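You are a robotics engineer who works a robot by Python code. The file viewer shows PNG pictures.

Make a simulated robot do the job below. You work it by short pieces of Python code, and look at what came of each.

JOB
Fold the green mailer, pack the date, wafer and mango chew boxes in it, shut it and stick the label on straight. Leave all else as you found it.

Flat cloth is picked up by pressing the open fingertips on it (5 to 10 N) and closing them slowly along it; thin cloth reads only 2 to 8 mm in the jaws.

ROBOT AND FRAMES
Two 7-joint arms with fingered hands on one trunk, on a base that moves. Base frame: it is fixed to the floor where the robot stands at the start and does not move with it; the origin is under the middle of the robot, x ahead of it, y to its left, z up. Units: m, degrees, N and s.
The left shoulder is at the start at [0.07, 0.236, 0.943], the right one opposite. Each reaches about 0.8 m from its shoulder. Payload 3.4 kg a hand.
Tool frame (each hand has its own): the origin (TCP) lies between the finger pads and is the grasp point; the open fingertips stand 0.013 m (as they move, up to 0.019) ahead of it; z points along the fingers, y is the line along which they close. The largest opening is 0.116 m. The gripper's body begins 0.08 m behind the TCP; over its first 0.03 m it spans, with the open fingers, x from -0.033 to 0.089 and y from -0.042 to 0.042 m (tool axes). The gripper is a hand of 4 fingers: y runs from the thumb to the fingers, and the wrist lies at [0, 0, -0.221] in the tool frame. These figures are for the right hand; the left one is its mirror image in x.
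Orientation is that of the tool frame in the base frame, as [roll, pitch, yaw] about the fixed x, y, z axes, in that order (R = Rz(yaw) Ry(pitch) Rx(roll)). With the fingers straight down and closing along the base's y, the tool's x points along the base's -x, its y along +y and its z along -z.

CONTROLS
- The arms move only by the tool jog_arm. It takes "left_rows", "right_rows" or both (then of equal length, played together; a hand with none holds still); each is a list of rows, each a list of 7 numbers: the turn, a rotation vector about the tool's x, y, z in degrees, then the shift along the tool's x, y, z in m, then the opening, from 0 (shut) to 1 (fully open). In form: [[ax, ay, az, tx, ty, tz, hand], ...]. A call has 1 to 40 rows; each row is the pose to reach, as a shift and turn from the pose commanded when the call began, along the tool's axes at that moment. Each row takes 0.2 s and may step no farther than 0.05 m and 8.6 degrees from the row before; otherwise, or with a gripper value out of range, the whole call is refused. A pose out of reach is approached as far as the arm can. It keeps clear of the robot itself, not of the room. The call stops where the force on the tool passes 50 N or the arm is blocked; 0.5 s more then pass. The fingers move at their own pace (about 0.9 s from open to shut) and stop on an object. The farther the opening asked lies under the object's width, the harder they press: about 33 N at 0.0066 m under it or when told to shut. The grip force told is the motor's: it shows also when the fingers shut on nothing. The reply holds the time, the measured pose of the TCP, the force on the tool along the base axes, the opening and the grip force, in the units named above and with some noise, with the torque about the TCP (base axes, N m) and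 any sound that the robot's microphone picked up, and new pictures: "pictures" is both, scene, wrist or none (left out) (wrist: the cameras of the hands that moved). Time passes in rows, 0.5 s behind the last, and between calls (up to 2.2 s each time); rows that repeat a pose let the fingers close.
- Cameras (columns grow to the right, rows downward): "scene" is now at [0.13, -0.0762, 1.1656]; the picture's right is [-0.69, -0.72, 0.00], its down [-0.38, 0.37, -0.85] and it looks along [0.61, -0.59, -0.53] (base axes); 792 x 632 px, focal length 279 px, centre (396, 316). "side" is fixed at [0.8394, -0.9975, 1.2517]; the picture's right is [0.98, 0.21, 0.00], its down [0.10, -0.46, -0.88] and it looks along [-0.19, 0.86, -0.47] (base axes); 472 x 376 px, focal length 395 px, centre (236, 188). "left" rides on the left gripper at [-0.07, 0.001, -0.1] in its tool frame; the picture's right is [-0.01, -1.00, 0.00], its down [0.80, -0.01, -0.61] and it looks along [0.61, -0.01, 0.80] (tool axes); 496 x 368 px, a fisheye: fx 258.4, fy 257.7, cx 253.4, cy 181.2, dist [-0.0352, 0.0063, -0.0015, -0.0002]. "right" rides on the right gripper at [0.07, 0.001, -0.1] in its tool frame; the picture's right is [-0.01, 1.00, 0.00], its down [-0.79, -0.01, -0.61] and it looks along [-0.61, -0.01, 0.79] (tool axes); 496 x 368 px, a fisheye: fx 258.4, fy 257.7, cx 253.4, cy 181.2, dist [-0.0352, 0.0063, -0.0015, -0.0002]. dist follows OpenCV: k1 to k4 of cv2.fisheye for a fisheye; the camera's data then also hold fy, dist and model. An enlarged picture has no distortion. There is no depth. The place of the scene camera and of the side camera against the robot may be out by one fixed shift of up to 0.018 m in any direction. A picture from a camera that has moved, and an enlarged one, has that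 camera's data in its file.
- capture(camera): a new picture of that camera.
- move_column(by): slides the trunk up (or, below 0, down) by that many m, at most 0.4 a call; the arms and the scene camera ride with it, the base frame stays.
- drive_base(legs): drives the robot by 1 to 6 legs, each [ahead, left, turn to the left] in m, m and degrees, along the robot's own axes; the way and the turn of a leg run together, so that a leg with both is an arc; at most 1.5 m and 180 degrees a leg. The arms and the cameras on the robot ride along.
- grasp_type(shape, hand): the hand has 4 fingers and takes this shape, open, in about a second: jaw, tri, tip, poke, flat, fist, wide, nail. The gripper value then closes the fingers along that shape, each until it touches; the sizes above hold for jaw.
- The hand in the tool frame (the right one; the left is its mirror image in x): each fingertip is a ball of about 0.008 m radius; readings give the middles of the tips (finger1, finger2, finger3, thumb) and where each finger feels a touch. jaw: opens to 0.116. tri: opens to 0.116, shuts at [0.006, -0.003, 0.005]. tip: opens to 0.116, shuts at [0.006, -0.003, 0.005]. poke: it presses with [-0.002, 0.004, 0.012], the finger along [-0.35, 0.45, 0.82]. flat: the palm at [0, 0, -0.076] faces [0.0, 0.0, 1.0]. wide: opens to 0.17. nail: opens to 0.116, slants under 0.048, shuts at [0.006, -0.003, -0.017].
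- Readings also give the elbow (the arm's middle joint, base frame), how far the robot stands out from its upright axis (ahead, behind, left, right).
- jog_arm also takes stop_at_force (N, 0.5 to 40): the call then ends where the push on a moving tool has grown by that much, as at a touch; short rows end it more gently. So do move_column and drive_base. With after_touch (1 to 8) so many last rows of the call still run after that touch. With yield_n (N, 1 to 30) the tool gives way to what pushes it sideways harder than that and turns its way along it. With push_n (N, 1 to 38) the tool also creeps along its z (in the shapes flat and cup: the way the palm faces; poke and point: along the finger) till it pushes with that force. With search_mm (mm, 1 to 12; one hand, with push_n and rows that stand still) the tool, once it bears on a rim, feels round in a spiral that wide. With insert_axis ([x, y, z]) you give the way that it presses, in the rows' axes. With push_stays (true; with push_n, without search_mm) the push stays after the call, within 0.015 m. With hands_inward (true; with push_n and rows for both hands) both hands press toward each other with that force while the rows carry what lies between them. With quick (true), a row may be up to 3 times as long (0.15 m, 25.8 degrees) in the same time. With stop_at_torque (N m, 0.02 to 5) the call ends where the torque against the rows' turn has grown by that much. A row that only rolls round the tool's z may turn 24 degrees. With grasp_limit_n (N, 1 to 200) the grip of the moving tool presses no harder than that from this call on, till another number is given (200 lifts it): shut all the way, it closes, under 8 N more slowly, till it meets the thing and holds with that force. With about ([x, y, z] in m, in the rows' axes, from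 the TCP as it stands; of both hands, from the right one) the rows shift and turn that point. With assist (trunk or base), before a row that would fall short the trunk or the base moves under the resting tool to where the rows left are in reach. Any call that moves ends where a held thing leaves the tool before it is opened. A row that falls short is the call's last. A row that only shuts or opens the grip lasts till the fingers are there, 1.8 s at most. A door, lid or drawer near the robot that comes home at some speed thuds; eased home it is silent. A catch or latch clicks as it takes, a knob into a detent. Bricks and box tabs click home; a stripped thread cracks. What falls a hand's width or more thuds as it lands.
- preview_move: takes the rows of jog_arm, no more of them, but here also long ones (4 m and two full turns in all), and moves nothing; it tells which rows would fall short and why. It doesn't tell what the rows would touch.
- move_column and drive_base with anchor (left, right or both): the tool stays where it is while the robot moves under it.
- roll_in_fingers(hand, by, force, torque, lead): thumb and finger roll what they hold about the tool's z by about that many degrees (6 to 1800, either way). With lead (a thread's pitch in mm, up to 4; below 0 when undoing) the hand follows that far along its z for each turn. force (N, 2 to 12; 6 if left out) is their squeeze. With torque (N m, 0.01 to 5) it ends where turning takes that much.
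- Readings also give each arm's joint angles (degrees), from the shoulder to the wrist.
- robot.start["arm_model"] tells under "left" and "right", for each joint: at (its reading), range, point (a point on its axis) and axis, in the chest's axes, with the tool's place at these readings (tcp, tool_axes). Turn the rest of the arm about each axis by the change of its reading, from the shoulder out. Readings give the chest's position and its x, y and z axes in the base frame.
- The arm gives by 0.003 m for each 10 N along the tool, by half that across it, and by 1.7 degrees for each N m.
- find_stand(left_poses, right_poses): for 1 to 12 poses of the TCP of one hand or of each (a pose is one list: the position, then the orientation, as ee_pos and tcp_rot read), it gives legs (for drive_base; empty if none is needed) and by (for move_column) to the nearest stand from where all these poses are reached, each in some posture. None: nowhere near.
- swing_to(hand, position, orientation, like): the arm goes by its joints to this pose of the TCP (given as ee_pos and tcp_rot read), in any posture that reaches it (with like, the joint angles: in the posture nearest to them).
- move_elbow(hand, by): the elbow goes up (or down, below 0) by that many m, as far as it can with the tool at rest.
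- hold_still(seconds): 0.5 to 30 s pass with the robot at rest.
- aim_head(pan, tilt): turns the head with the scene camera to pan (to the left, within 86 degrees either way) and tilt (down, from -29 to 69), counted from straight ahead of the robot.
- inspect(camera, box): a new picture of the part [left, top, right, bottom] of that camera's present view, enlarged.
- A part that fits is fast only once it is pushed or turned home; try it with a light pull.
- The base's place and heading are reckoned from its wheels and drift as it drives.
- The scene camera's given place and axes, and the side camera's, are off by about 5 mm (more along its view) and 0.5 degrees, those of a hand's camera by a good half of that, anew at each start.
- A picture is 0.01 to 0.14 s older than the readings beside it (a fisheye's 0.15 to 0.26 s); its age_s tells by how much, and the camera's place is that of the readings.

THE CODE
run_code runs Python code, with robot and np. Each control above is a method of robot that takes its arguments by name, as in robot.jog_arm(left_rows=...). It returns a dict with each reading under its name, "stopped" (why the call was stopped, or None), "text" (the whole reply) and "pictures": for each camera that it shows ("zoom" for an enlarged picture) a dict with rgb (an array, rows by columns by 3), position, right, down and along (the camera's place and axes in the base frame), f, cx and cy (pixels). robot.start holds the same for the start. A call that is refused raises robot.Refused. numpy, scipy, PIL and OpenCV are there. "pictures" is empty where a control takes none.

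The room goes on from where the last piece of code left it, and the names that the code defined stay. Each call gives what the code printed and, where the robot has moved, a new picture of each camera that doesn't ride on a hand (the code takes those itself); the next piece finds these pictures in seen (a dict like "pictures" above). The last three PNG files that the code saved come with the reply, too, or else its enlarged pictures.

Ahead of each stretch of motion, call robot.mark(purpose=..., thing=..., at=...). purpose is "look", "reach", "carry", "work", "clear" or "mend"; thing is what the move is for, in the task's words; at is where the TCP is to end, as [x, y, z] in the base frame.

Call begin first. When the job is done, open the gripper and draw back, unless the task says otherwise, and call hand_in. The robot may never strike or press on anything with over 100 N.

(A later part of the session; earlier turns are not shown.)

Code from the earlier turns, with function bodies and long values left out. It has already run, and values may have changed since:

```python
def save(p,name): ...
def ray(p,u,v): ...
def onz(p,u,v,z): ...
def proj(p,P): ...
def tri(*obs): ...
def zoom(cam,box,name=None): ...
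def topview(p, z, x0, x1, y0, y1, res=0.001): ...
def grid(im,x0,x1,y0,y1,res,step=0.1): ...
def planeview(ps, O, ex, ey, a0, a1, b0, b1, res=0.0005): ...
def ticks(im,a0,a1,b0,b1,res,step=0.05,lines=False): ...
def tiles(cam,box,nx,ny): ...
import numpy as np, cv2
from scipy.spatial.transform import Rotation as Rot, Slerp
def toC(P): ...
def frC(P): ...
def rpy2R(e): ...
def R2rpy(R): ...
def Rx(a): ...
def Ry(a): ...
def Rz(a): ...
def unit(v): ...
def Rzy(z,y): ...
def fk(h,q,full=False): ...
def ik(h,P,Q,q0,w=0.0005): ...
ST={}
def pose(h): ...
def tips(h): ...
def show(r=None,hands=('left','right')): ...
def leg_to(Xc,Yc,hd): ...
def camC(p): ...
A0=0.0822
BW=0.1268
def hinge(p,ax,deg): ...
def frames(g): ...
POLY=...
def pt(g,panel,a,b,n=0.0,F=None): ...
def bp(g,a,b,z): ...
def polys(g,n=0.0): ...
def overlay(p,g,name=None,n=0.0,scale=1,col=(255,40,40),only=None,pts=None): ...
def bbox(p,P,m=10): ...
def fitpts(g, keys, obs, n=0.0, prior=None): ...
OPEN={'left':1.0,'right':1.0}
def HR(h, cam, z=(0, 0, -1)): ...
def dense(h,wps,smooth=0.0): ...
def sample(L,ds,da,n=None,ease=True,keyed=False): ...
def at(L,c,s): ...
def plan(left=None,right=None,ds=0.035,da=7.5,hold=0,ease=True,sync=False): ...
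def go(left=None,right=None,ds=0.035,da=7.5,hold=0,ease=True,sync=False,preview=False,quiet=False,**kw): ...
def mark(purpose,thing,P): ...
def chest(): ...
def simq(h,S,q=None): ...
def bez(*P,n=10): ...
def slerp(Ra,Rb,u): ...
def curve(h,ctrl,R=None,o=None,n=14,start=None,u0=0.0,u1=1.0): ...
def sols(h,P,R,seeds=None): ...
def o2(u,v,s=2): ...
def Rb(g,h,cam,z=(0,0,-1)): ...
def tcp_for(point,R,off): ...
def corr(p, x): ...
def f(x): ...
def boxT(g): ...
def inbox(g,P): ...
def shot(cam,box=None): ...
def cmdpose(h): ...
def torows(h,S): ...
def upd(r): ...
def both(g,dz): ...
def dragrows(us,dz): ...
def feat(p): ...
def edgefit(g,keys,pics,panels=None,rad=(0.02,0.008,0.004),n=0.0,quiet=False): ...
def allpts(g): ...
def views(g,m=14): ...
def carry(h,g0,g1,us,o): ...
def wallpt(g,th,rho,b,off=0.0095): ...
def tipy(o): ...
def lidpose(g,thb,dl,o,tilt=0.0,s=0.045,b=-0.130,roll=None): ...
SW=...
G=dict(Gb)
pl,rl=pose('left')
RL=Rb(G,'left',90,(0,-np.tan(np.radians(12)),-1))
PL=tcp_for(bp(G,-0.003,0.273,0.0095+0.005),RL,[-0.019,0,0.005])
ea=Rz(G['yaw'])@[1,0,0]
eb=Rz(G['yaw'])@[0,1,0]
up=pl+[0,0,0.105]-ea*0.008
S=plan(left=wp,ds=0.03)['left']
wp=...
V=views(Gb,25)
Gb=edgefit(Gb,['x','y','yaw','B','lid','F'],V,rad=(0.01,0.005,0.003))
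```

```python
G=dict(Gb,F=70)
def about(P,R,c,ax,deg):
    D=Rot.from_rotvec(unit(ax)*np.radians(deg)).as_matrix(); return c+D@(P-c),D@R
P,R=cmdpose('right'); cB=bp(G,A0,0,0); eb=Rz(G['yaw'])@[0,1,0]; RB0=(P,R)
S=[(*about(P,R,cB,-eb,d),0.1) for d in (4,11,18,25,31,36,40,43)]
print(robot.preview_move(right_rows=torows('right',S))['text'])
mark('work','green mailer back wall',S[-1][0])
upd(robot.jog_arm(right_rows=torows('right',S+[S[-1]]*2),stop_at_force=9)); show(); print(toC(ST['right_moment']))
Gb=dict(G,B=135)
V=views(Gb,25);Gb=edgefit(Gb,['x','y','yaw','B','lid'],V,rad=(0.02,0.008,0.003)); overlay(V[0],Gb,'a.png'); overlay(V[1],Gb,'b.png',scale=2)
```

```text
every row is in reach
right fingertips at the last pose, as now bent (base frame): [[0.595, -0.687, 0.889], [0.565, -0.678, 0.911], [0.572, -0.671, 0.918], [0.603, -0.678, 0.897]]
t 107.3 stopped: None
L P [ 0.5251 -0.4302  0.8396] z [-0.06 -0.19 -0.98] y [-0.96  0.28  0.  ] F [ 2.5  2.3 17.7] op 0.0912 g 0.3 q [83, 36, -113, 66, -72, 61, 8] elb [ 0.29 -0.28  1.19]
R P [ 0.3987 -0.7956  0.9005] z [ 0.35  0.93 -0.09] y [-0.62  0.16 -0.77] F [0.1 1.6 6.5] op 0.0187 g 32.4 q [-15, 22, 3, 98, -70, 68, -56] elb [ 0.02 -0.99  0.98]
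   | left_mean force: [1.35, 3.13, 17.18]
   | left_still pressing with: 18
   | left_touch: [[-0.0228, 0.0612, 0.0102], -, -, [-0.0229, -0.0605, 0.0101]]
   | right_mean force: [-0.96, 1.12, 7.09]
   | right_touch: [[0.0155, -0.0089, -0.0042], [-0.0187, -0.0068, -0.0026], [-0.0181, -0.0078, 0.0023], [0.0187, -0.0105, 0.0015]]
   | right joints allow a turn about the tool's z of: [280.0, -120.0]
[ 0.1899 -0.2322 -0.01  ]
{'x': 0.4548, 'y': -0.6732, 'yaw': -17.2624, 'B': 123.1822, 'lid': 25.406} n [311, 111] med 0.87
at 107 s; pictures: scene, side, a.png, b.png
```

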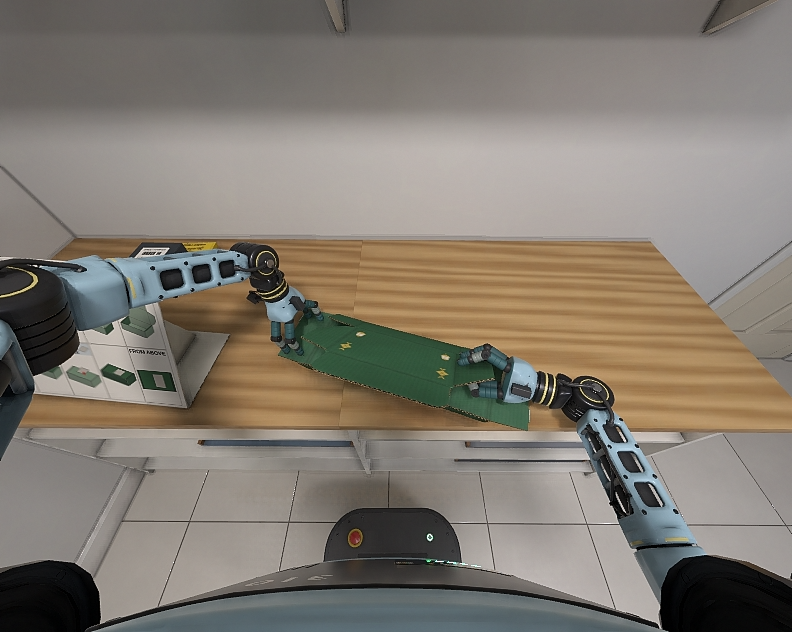

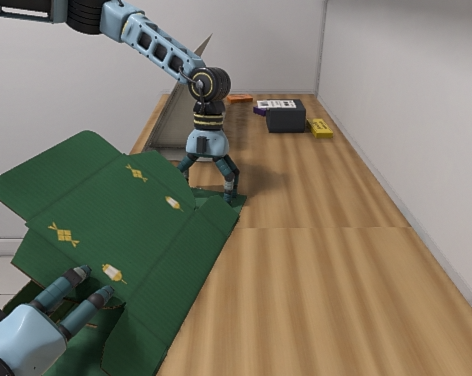

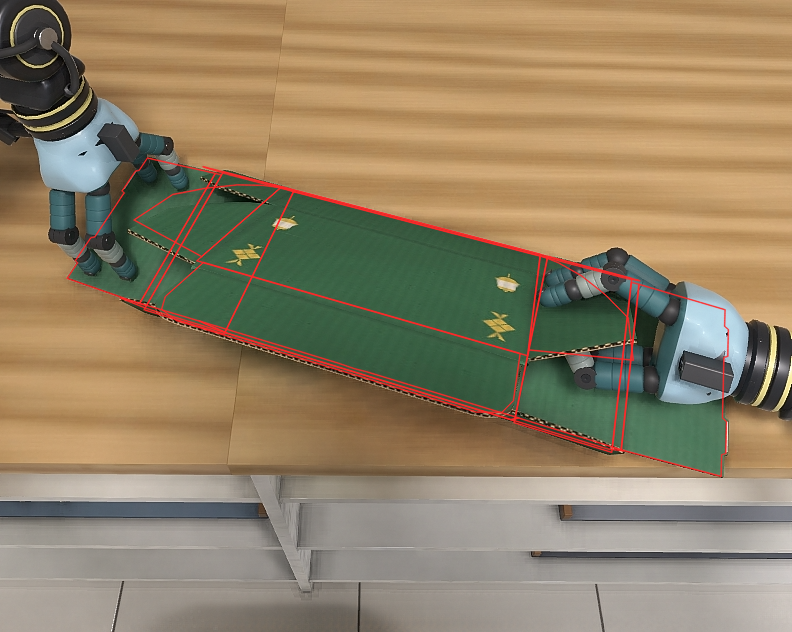

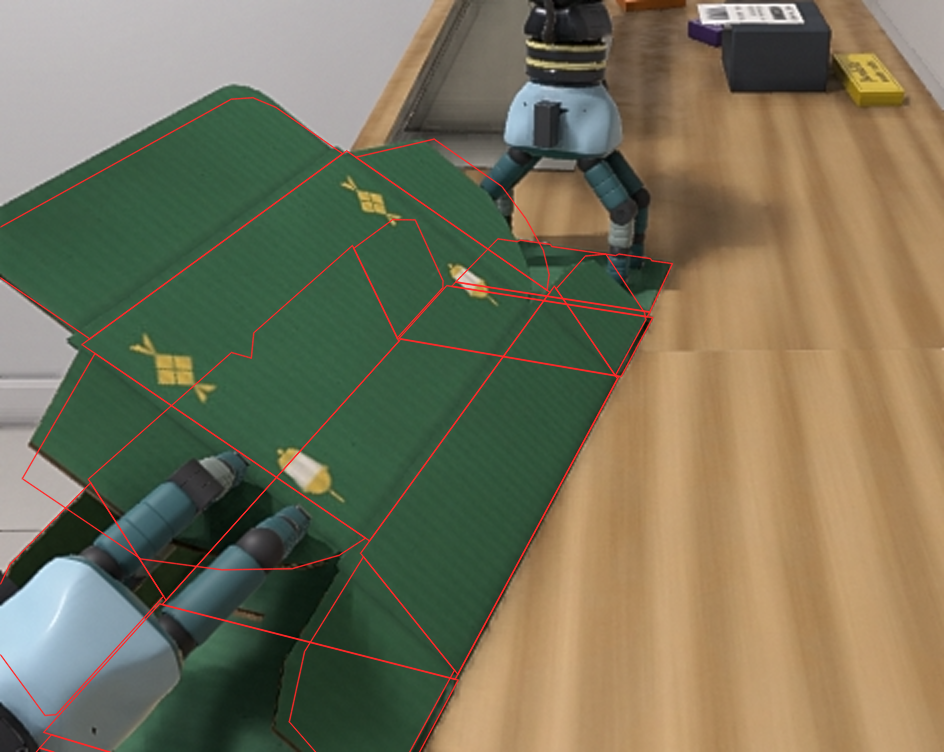

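```python
S=[(*about(*RB0,cB,-eb,d),0.1) for d in (39,32,24,16,8,0,-8,-15,-21,-25)]
mark('work','green mailer back wall',S[-1][0])
upd(robot.jog_arm(right_rows=torows('right',S))); show(hands=('right',))
P,R=S[-1][:2]; Pout=P-eb*0.10+[0,0,0.02]
mark('clear','green mailer back wall',Pout)
S=[(P,R,0.45),(P,R,0.45)]+[(P+(Pout-P)*u,R,0.45) for u in(0.12,0.35,0.62,0.87,1)]
upd(robot.jog_arm(right_rows=torows('right',S))); OPEN['right']=0.45
upd(robot.grasp_type(shape='poke',hand='right')); OPEN['right']=1.0; show(); print(ST['right_fingertips'])
G=dict(G,B=63,lid=2,F=70)
V=views(G,25);G=edgefit(G,['x','y','yaw','B','lid','F','dR','eBR'],V,rad=(0.03,0.012,0.005,0.003)); overlay(V[0],G,'a.png'); overlay(V[1],G,'b.png',scale=2)
sc=shot('scene'); overlay(shot('scene',bbox(sc,np.r_[tips('right'),[pose('right')[0]-pose('right')[1][:,2]*0.15]],25)),G,'c.png',only=['none'],pts=tips('right'))
```

```text
t 109.8 stopped: None
R P [ 0.5268 -0.8352  0.9416] z [ 0.24  0.97 -0.08] y [-0.92  0.25  0.31] F [2.  2.5 2.5] op 0.0184 g 33.1 q [22, 30, -11, 64, -62, 79, 12] elb [ 0.18 -1.02  1.02]
   | left_still pressing with: 18
   | left_touch: [[-0.023, 0.0622, 0.0112], -, -, [-0.0234, -0.0604, 0.011]]
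   | right_touch: [[0.0159, -0.0087, -0.003], [-0.0199, -0.007, -0.0014], [-0.0177, -0.0092, 0.0026], [0.0192, -0.0108, 0.0005]]
   | right joints allow a turn about the tool's z of: [170.0, -180.0]
t 114.0 stopped: None
L P [ 0.5254 -0.4307  0.8396] z [-0.06 -0.19 -0.98] y [-0.96  0.28  0.  ] F [ 0.7  2.  16.3] op 0.0912 g 0.0 q [83, 36, -113, 67, -72, 61, 8] elb [ 0.29 -0.28  1.19]
R P [ 0.4989 -0.9308  0.9619] z [ 0.23  0.97 -0.1 ] y [-0.92  0.25  0.31] F [ 0.6  0.4 -0.7] op 0.0 g 0.0 q [20, 38, -5, 61, -58, 90, 12] elb [ 0.16 -1.05  1.04]
   | left_still pressing with: 18
   | left_touch: [[-0.0227, 0.0615, 0.0102], -, -, [-0.0228, -0.061, 0.0109]]
[[0.0191, 0.0126, -0.0181], [-0.0194, 0.0106, -0.0185], [-0.0188, -0.0102, -0.0193], [0.0027, 0.0041, 0.0057]]
{'x': 0.4546, 'y': -0.6753, 'yaw': -17.1056, 'B': 56.8639, 'lid': 4.842, 'F': 71.4051, 'dR': -10.7156, 'eBR': -2.9022} n [202, 110] med 0.86
at 114 s; pictures: scene, side, a.png, b.png, c.png
```

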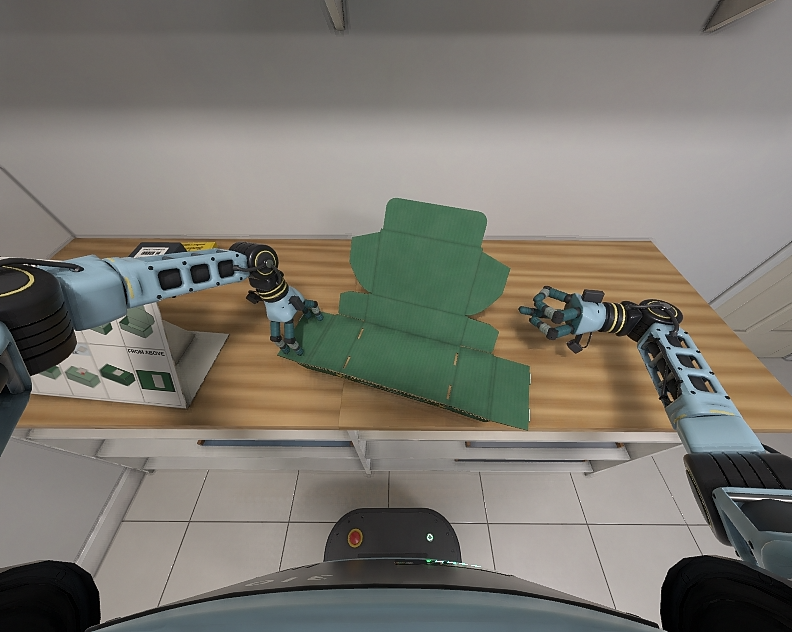

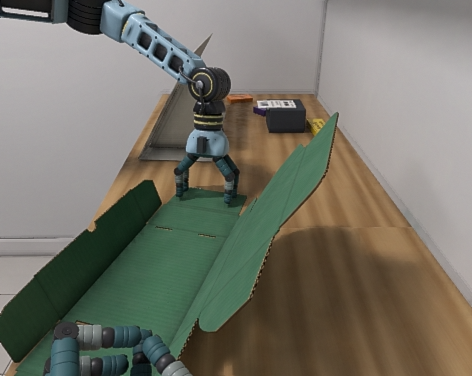

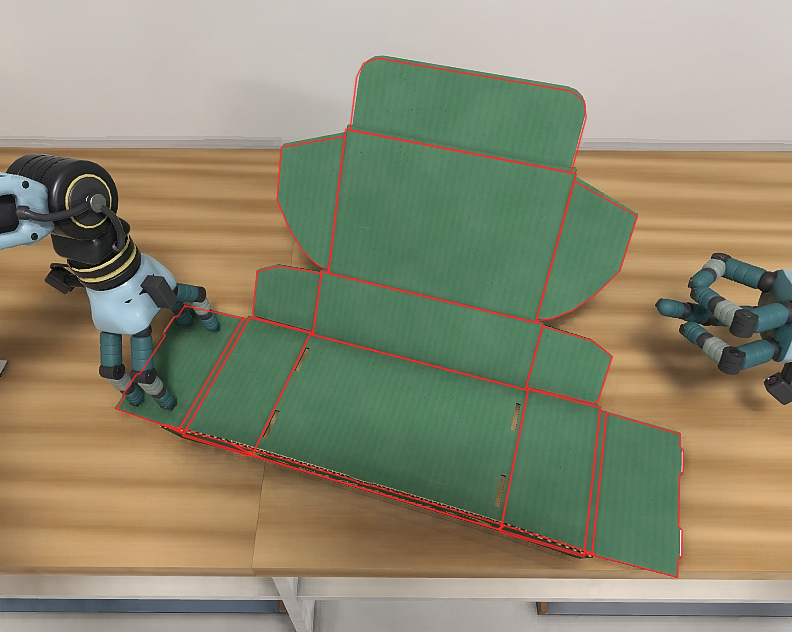

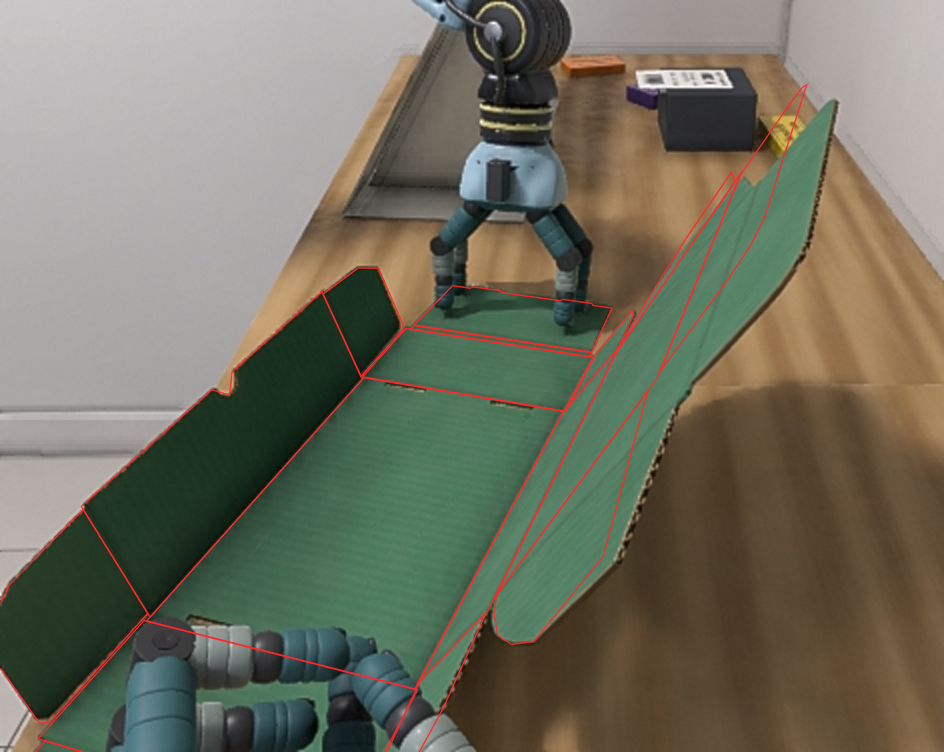

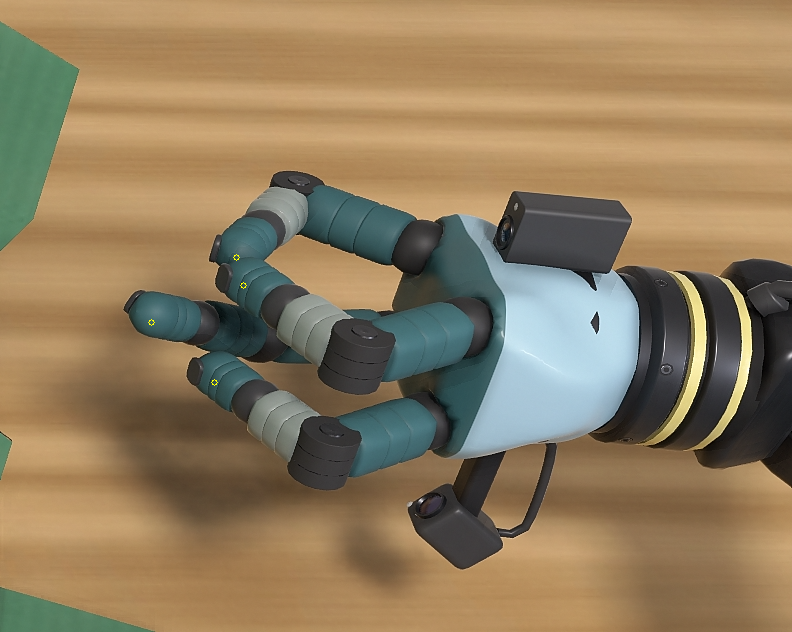

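```python
G=edgefit(dict(G,B=56,lid=1),['B','lid'],V,rad=(0.01,0.004))
G.update(B=56,lid=1,eBR=0,dR=-8)
def earpt(g,wall,side,W,phi,s=0.055,h=0.035,off=0.0095):
    sg=1 if side=='L' else -1; sa=1 if wall=='B' else -1; k='e'+wall+side
    return pt(dict(g,**{wall:W,k:phi}),k,sa*(A0+h),sg*(BW+s),-off)
def leanR(g,h,out=0.0,fwd=0.0):
    sg=1 if h=='left' else -1
    return Rz(g['yaw'])@Rx(-sg*out)@Ry(-fwd)@HR(h,90*sg)
def stick(g,h,P,o,pair,out=0.0,fwd=0.0):
    R=leanR(g,h,out,fwd); x=0.019 if h=='left' else -0.019
    return tcp_for(P,R,[x,tipy(o)*(1 if pair=='near' else -1),0.005]),R,o
print(leanR(G,'right',20,0)[:,2],leanR(G,'right',0,20)[:,2])
o=0.58
app=[stick(G,'right',bp(G,0.143,-0.245,0.05),o,'far',20),stick(G,'right',bp(G,0.143,-0.20,0.04),o,'far',20),stick(G,'right',bp(G,0.138,-0.186,0.038),o,'far',20)]
sw=[stick(G,'right',earpt(G,'B','R',W,ph,s=s),o,'far',ou) for W,ph,s,ou in [(70,0,0.058,20),(85,10,0.058,20),(85,32,0.058,20),(78,58,0.057,16),(64,85,0.056,10),(57,110,0.055,5),(53,135,0.055,0)]]
for p,r,_ in app+sw: print(inbox(G,p+r@[-0.019,-tipy(o),0.005]).round(3),end=' ')
mark('reach','green mailer ear',app[-1][0])
upd(robot.grasp_type(shape='jaw',hand='right')); OPEN['right']=1.0
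pr,_=pose('right')
wp=curve('right',[app[0][0]+[0,-0.02,0.07],app[0][0]],app[0][1],o)+app[1:]
go(right=wp+sw,preview=True)
```

```text
{'B': 59.1474, 'lid': -2.7284} n [214, 151] med 0.96
[ 0.1006  0.3269 -0.9397] [ 0.3269 -0.1006 -0.9397]
[[ 0.143 -0.245  0.05 ]] [[ 0.143 -0.2    0.04 ]] [[ 0.138 -0.186  0.038]] [[ 0.103 -0.185  0.03 ]] [[ 0.085 -0.186  0.035]] [[ 0.063 -0.181  0.037]] [[ 0.047 -0.165  0.043]] [[ 0.048 -0.141  0.056]] [[ 0.055 -0.117  0.059]] [[ 0.067 -0.095  0.055]] 17 rows; every row is in reach
right fingertips at the last pose, as now bent (base frame): [[0.556, -0.676, 0.876], [0.559, -0.638, 0.876], [0.688, -0.646, 0.876], [0.686, -0.682, 0.876]]
at 115 s; pictures: scene, side
```

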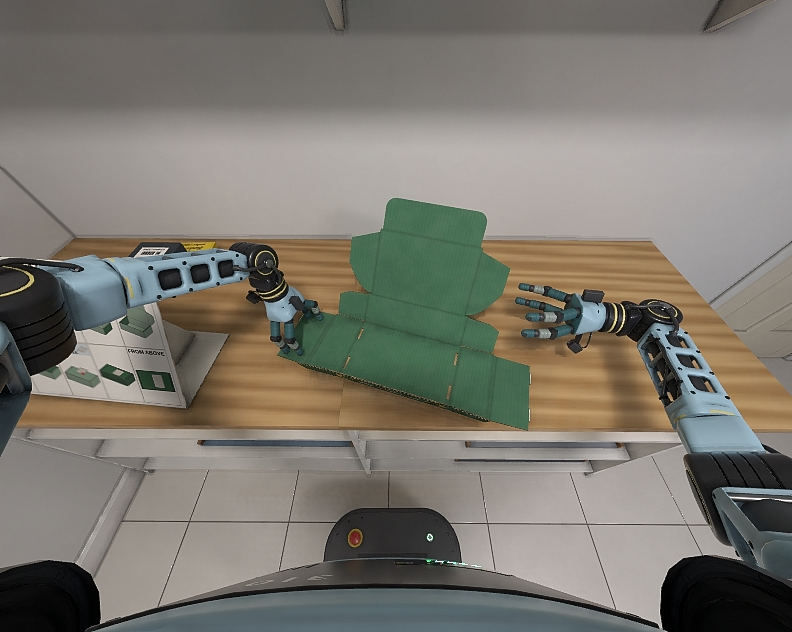

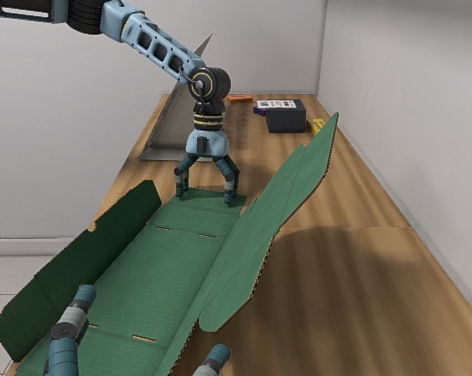

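```python
go(right=wp,ds=0.03,quiet=True)
mark('work','green mailer ear',sw[-1][0])
go(right=sw,ds=0.014,hold=2); print(inbox(G,tips('right')))
Gx=dict(G,eBR=135,B=53)
sc=shot('scene'); Zs=shot('scene',bbox(sc,np.array([bp(G,0.15,-0.2,0.1),bp(G,-0.1,-0.2,0),bp(G,0.15,0,0.1),bp(G,-0.1,0,0)]),20)); overlay(Zs,Gx,'a.png',only=['eBR','B','base'])
overlay(shot('right'),Gx,'b.png',scale=2,only=['eBR','B','base'])
```

```text
t 122.0 stopped: None
R P [ 0.444  -0.7923  0.8809] z [ 0.  0. -1.] y [-0.96  0.29 -0.  ] F [ 0.  -0.2  1.5] op 0.068 g 0.0 q [40, 30, -50, 100, -131, 102, 66] elb [ 0.23 -1.01  1.05]
   | left_mean force: [1.01, 0.92, 17.12]
   | left_still pressing with: 18
   | left_touch: [[-0.0227, 0.0618, 0.0112], -, -, [-0.0233, -0.0613, 0.0108]]
   | right_mean force: [-0.25, -0.36, 0.39]
   | right_touch: [-, -, [-0.0229, -0.0453, 0.0126], -]
   | right joints allow a turn about the tool's z of: [120.0, -250.0]
[[-0.0175 -0.135   0.0551]
 [-0.018  -0.0974  0.0552]
 [ 0.0666 -0.0965  0.0555]
 [ 0.0668 -0.1333  0.0551]]
at 122 s; pictures: scene, side, a.png, b.png
```

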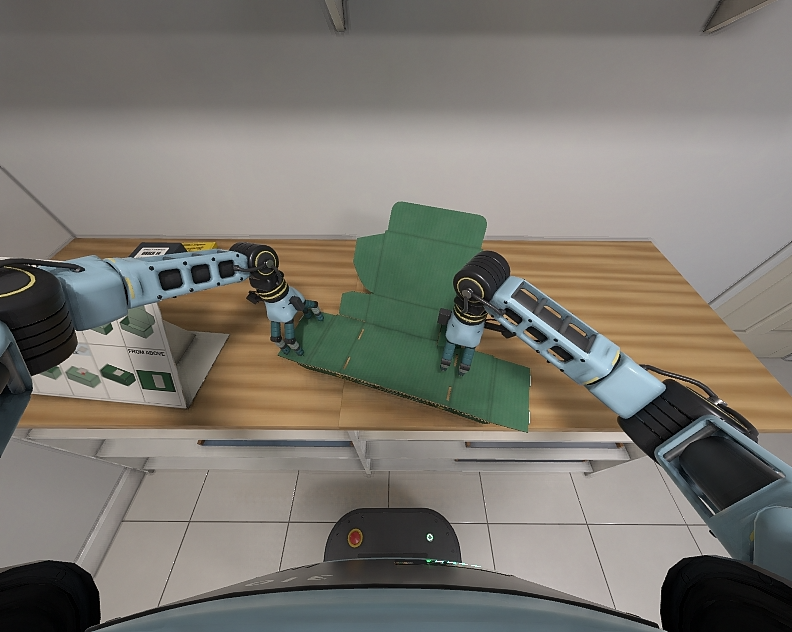

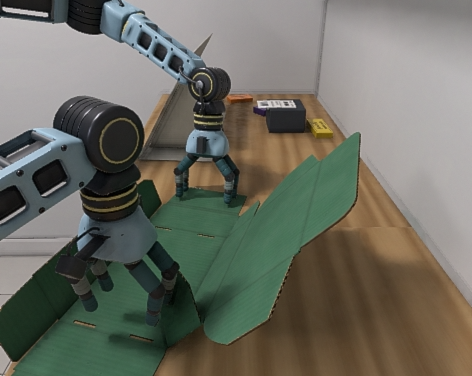

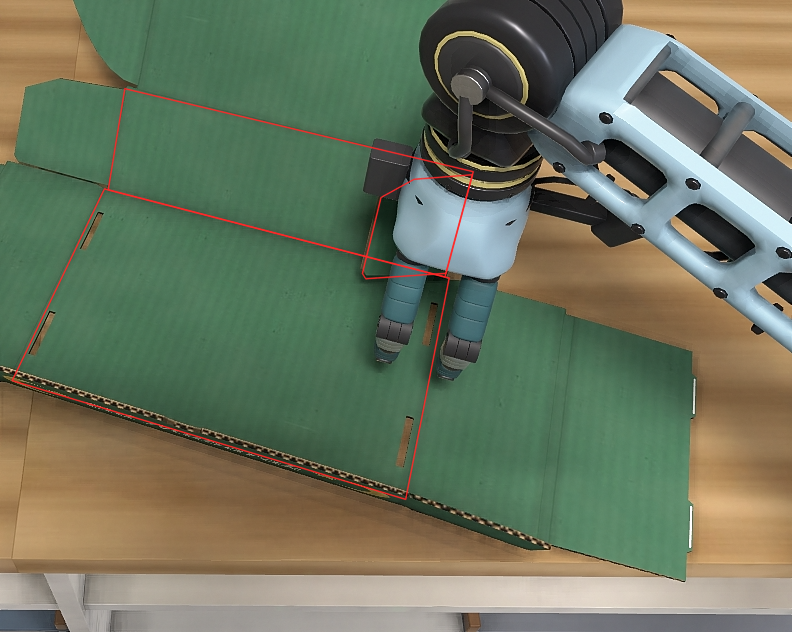

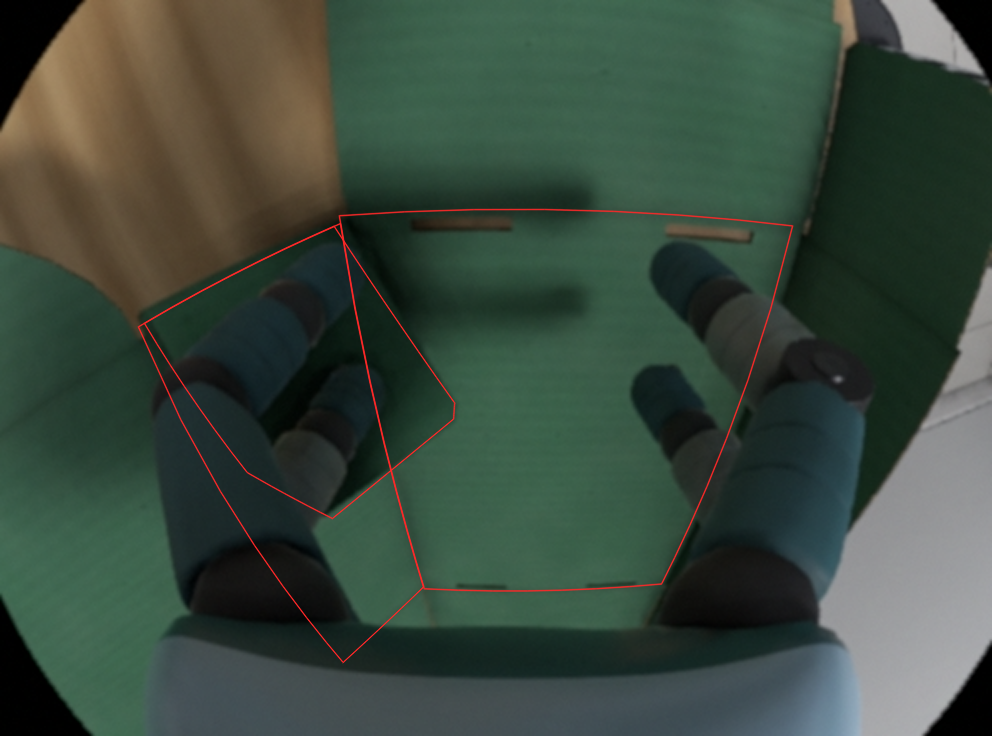

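```python
Gx=edgefit(Gx,['x','y','yaw','B','lid'],views(dict(Gx,lid=-8),25),rad=(0.03,0.012,0.005,0.003),panels=[k for k in POLY if k!='eBR'])
sw2=[stick(G,'right',earpt(G,'B','R',W,ph,s=0.055),o,'far',0) for W,ph in [(52,148),(51,160),(50,170)]]
mark('work','green mailer ear',sw2[-1][0])
go(right=sw2,ds=0.012,hold=3); print(inbox(G,tips('right')))
Gx=edgefit(dict(Gx,eBR=170),['B','lid'],views(dict(Gx,lid=-8),25),rad=(0.03,0.012,0.005,0.003),panels=[k for k in POLY if k!='eBR'])
overlay(shot('right'),Gx,'b.png',scale=2,only=['eBR','B','base']); overlay(shot('side',[100,120,400,376]),Gx,'a.png',scale=2)
```

```text
{'x': 0.4527, 'y': -0.6745, 'yaw': -17.4035, 'B': 51.3391, 'lid': -2.5732} n [161, 132] med 0.94
t 123.6 stopped: None
R P [ 0.4731 -0.7778  0.8655] z [ 0. -0. -1.] y [-0.96  0.3  -0.  ] F [-0.6 -0.5 -0.4] op 0.0679 g 0.0 q [43, 25, -52, 89, -133, 100, 64] elb [ 0.25 -0.98  1.06]
   | left_mean force: [0.63, 0.14, 17.36]
   | left_still pressing with: 18
   | left_touch: [[-0.0229, 0.0623, 0.0107], -, -, [-0.0226, -0.0611, 0.0115]]
   | right_mean force: [-0.57, -0.07, 0.22]
   | right_touch: [-, -, [-0.0229, -0.0462, 0.0128], -]
   | right joints allow a turn about the tool's z of: [120.0, -240.0]
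[[ 0.006  -0.112   0.0397]
 [ 0.0058 -0.0744  0.0396]
 [ 0.0905 -0.0742  0.0398]
 [ 0.0904 -0.1111  0.0397]]
{'B': 44.6051, 'lid': -2.1426} n [166, 128] med 0.97
at 124 s; pictures: scene, side, b.png, a.png
```

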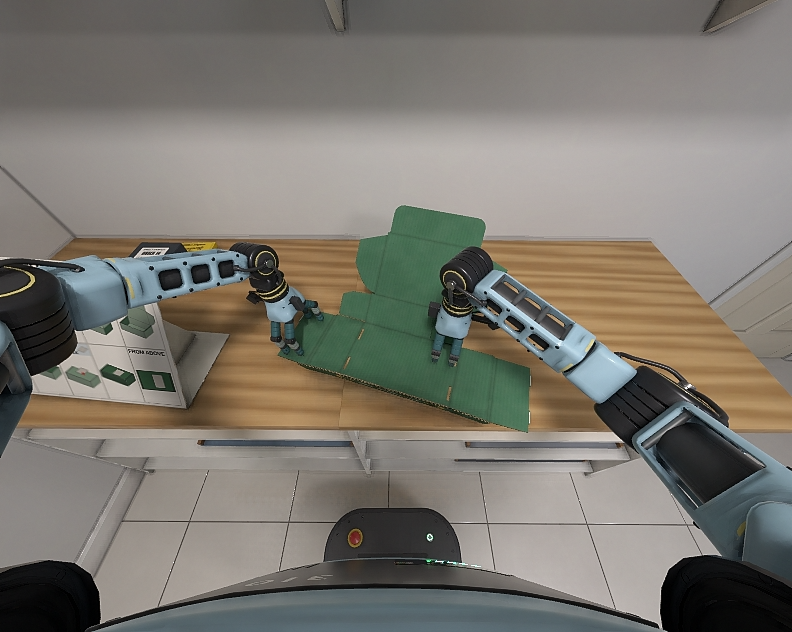

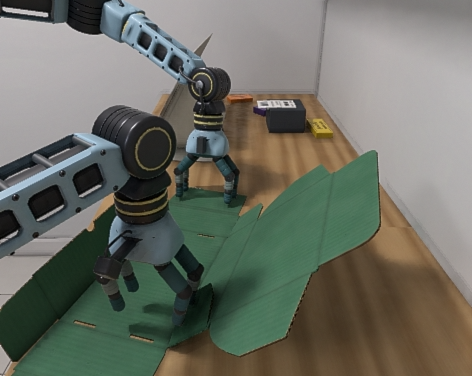

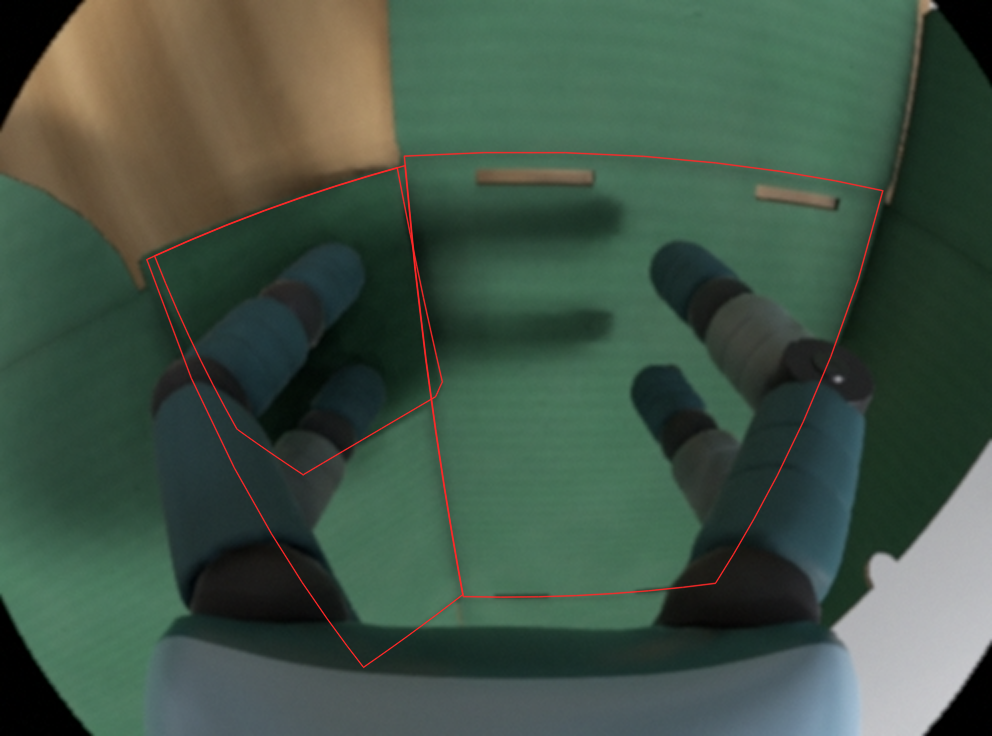

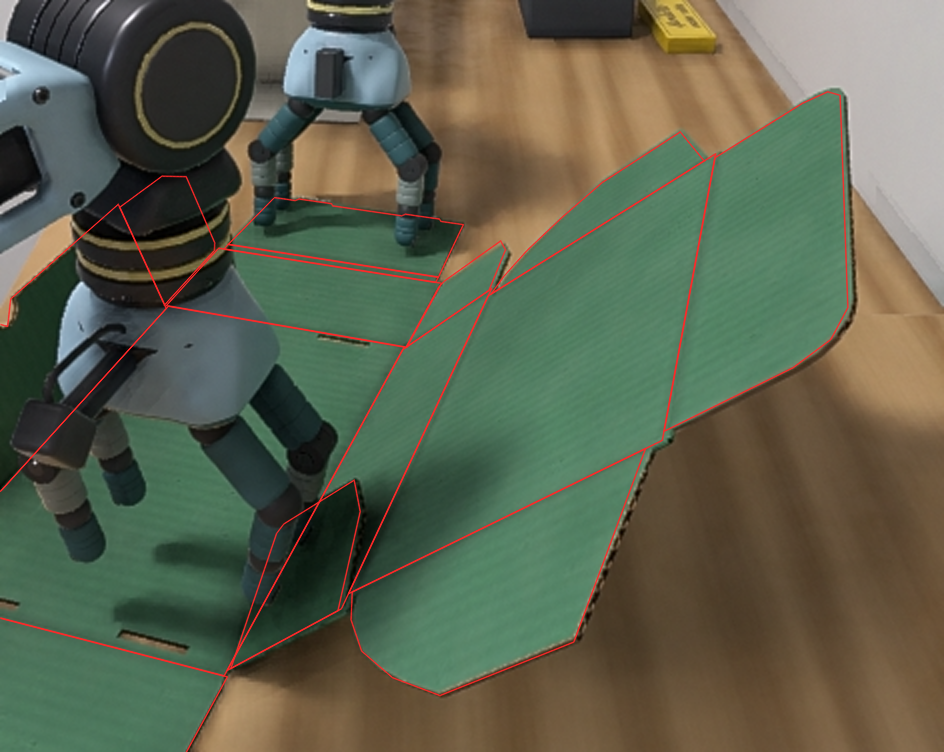

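```python
G.update(x=Gx['x'],y=Gx['y'],yaw=Gx['yaw'],lid=-2,F=71)
back=[stick(G,'right',earpt(G,'B','R',W,ph,s=0.055),o,'far',0) for W,ph in [(50,150),(54,120),(56,90)]]
o2_=0.3
app=[stick(G,'right',bp(G,-0.05,-0.19,0.055),0.45,'near'),stick(G,'right',bp(G,-0.075,-0.222,0.048),0.35,'near'),stick(G,'right',bp(G,-0.102,-0.229,0.042),o2_,'near'),stick(G,'right',bp(G,-0.118,-0.215,0.038),o2_,'near'),stick(G,'right',bp(G,-0.117,-0.19,0.036),o2_,'near')]
sw=[stick(G,'right',earpt(G,'F','R',W,ph,s=s),o2_,'near') for W,ph,s in [(78,0,0.058),(86,12,0.058),(85,35,0.058),(78,60,0.057),(72,85,0.056),(68,110,0.055),(65,135,0.055),(63,155,0.055),(62,171,0.055)]]
for p,r,oo in back+app+sw: print(inbox(G,p+r@[-0.019,tipy(oo),0.005]).round(3),end=' ')
r=go(right=back+app+sw,preview=True)
if 'every row' in r['text']:
    mark('reach','green mailer ear',app[-1][0]); go(right=back+app,ds=0.022,quiet=True)
    mark('work','green mailer ear',sw[-1][0]); go(right=sw,ds=0.014,hold=2); print(inbox(G,tips('right')))
    Gx=dict(G,eBR=85,eFR=171,F=62,B=57)
    overlay(shot('right'),Gx,'b.png',scale=2,only=['eBR','B','base','F','eFR']); 
    sc=shot('scene'); Zs=shot('scene',bbox(sc,np.array([bp(G,0.15,-0.2,0.1),bp(G,-0.1,-0.2,0),bp(G,0.15,0,0.1),bp(G,-0.1,0,0)]),20)); overlay(Zs,Gx,'a.png',only=['eBR','B','base','F','eFR'])
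```

```text
[[-0.007 -0.084  0.05 ]] [[-0.024 -0.108  0.059]] [[-0.028 -0.136  0.06 ]] [[-0.05  -0.19   0.055]] [[-0.075 -0.222  0.048]] [[-0.102 -0.229  0.042]] [[-0.118 -0.215  0.038]] [[-0.117 -0.19   0.036]] [[-0.099 -0.185  0.032]] [[-0.082 -0.186  0.035]] [[-0.06  -0.18   0.037]] [[-0.046 -0.164  0.044]] [[-0.041 -0.141  0.05 ]] [[-0.044 -0.117  0.053]] [[-0.056 -0.095  0.051]] [[-0.07  -0.081  0.046]] [[-0.083 -0.074  0.039]] 14 rows; every row is in reach
right fingertips at the last pose, as now bent (base frame): [[0.496, -0.65, 0.861], [0.498, -0.612, 0.861], [0.582, -0.617, 0.861], [0.58, -0.654, 0.861]]
t 130.3 stopped: None
R P [ 0.3713 -0.7465  0.8644] z [ 0. -0. -1.] y [-0.95  0.3  -0.  ] F [ 0.8 -0.3  0. ] op 0.0336 g 0.0 q [37, 31, -60, 112, -132, 102, 82] elb [ 0.22 -1.01  1.04]
   | left_mean force: [0.35, 0.19, 17.26]
   | left_still pressing with: 18
   | left_touch: [[-0.0235, 0.0621, 0.0104], -, -, [-0.0231, -0.061, 0.0112]]
   | right_mean force: [0.2, -0.38, -0.12]
   | right_touch: [-, [-0.0234, 0.0326, 0.0078], -, -]
   | right joints allow a turn about the tool's z of: [110.0, -270.0]
[[-0.0828 -0.1128  0.0391]
 [-0.0814 -0.0747  0.0394]
 [-0.0314 -0.0754  0.0385]
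 [-0.031  -0.1122  0.0385]]
at 130 s; pictures: scene, side, b.png, a.png
```

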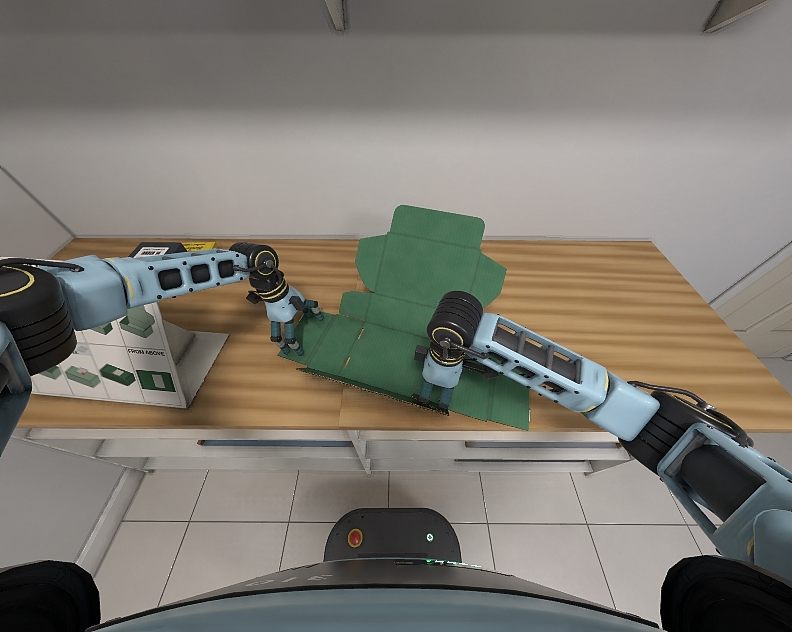

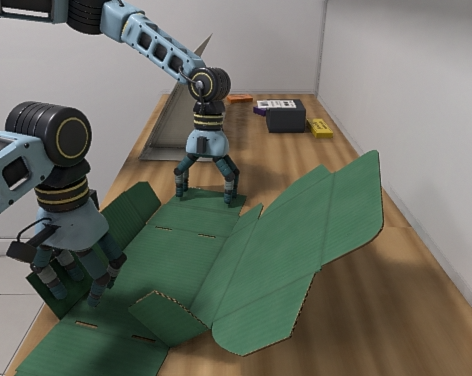

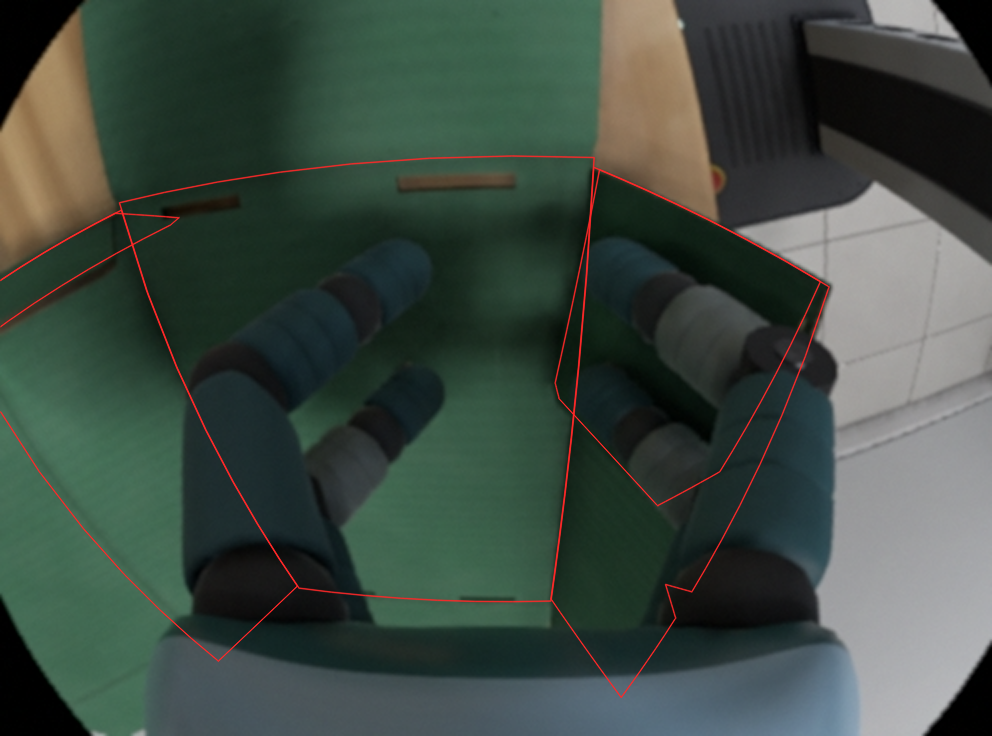

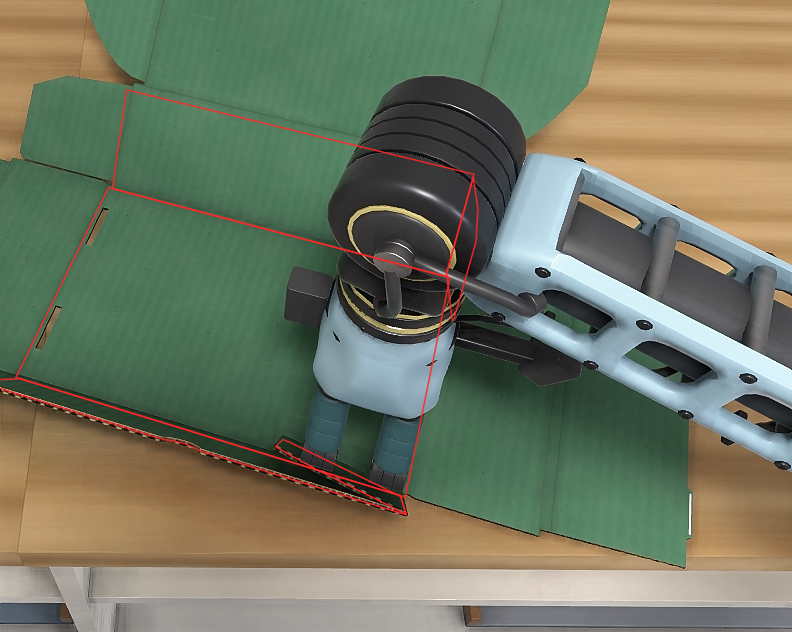

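```python
pr,rr=pose('right'); ea=Rz(G['yaw'])@[1,0,0]; eb=Rz(G['yaw'])@[0,1,0]
PH=bp(G,-0.006,-0.035,0.105)
mark('reach','green mailer',bp(G,-0.006,-0.035,0.0145))
go(right=curve('right',[pr+ea*0.012+[0,0,0.05],pr+ea*0.025+[0,0,0.075],PH],rr,0.7,u0=0.5),ds=0.022)
Gx=dict(G,eBR=88,eFR=88,F=66,B=45)
V=views(Gx,25); G=edgefit(Gx,['x','y','yaw','B','lid','F','eBR','eFR'],V,rad=(0.02,0.01,0.005,0.003)); overlay(V[0],G,'a.png'); overlay(shot('side',[0,150,280,376]),G,'b.png',scale=2); overlay(shot('right'),G,'c.png',scale=2)
```

```text
t 132.2 stopped: None
R P [ 0.436  -0.7051  0.9239] z [-0. -0. -1.] y [-0.95  0.3   0.  ] F [ 0.2 -0.5  0.3] op 0.0823 g 0.0 q [57, 22, -66, 96, -119, 102, 82] elb [ 0.29 -0.97  1.1 ]
   | left_still pressing with: 18
   | left_touch: [[-0.0228, 0.0621, 0.0112], -, -, [-0.0233, -0.0612, 0.0113]]
   | right joints allow a turn about the tool's z of: [100.0, -260.0]
{'x': 0.4554, 'y': -0.6753, 'yaw': -17.0358, 'B': 44.9682, 'lid': -2.5749, 'F': 61.1547, 'eBR': 88.3876, 'eFR': 94.2269} n [164, 149] med 0.68
at 132 s; pictures: scene, side, a.png, b.png, c.png
```

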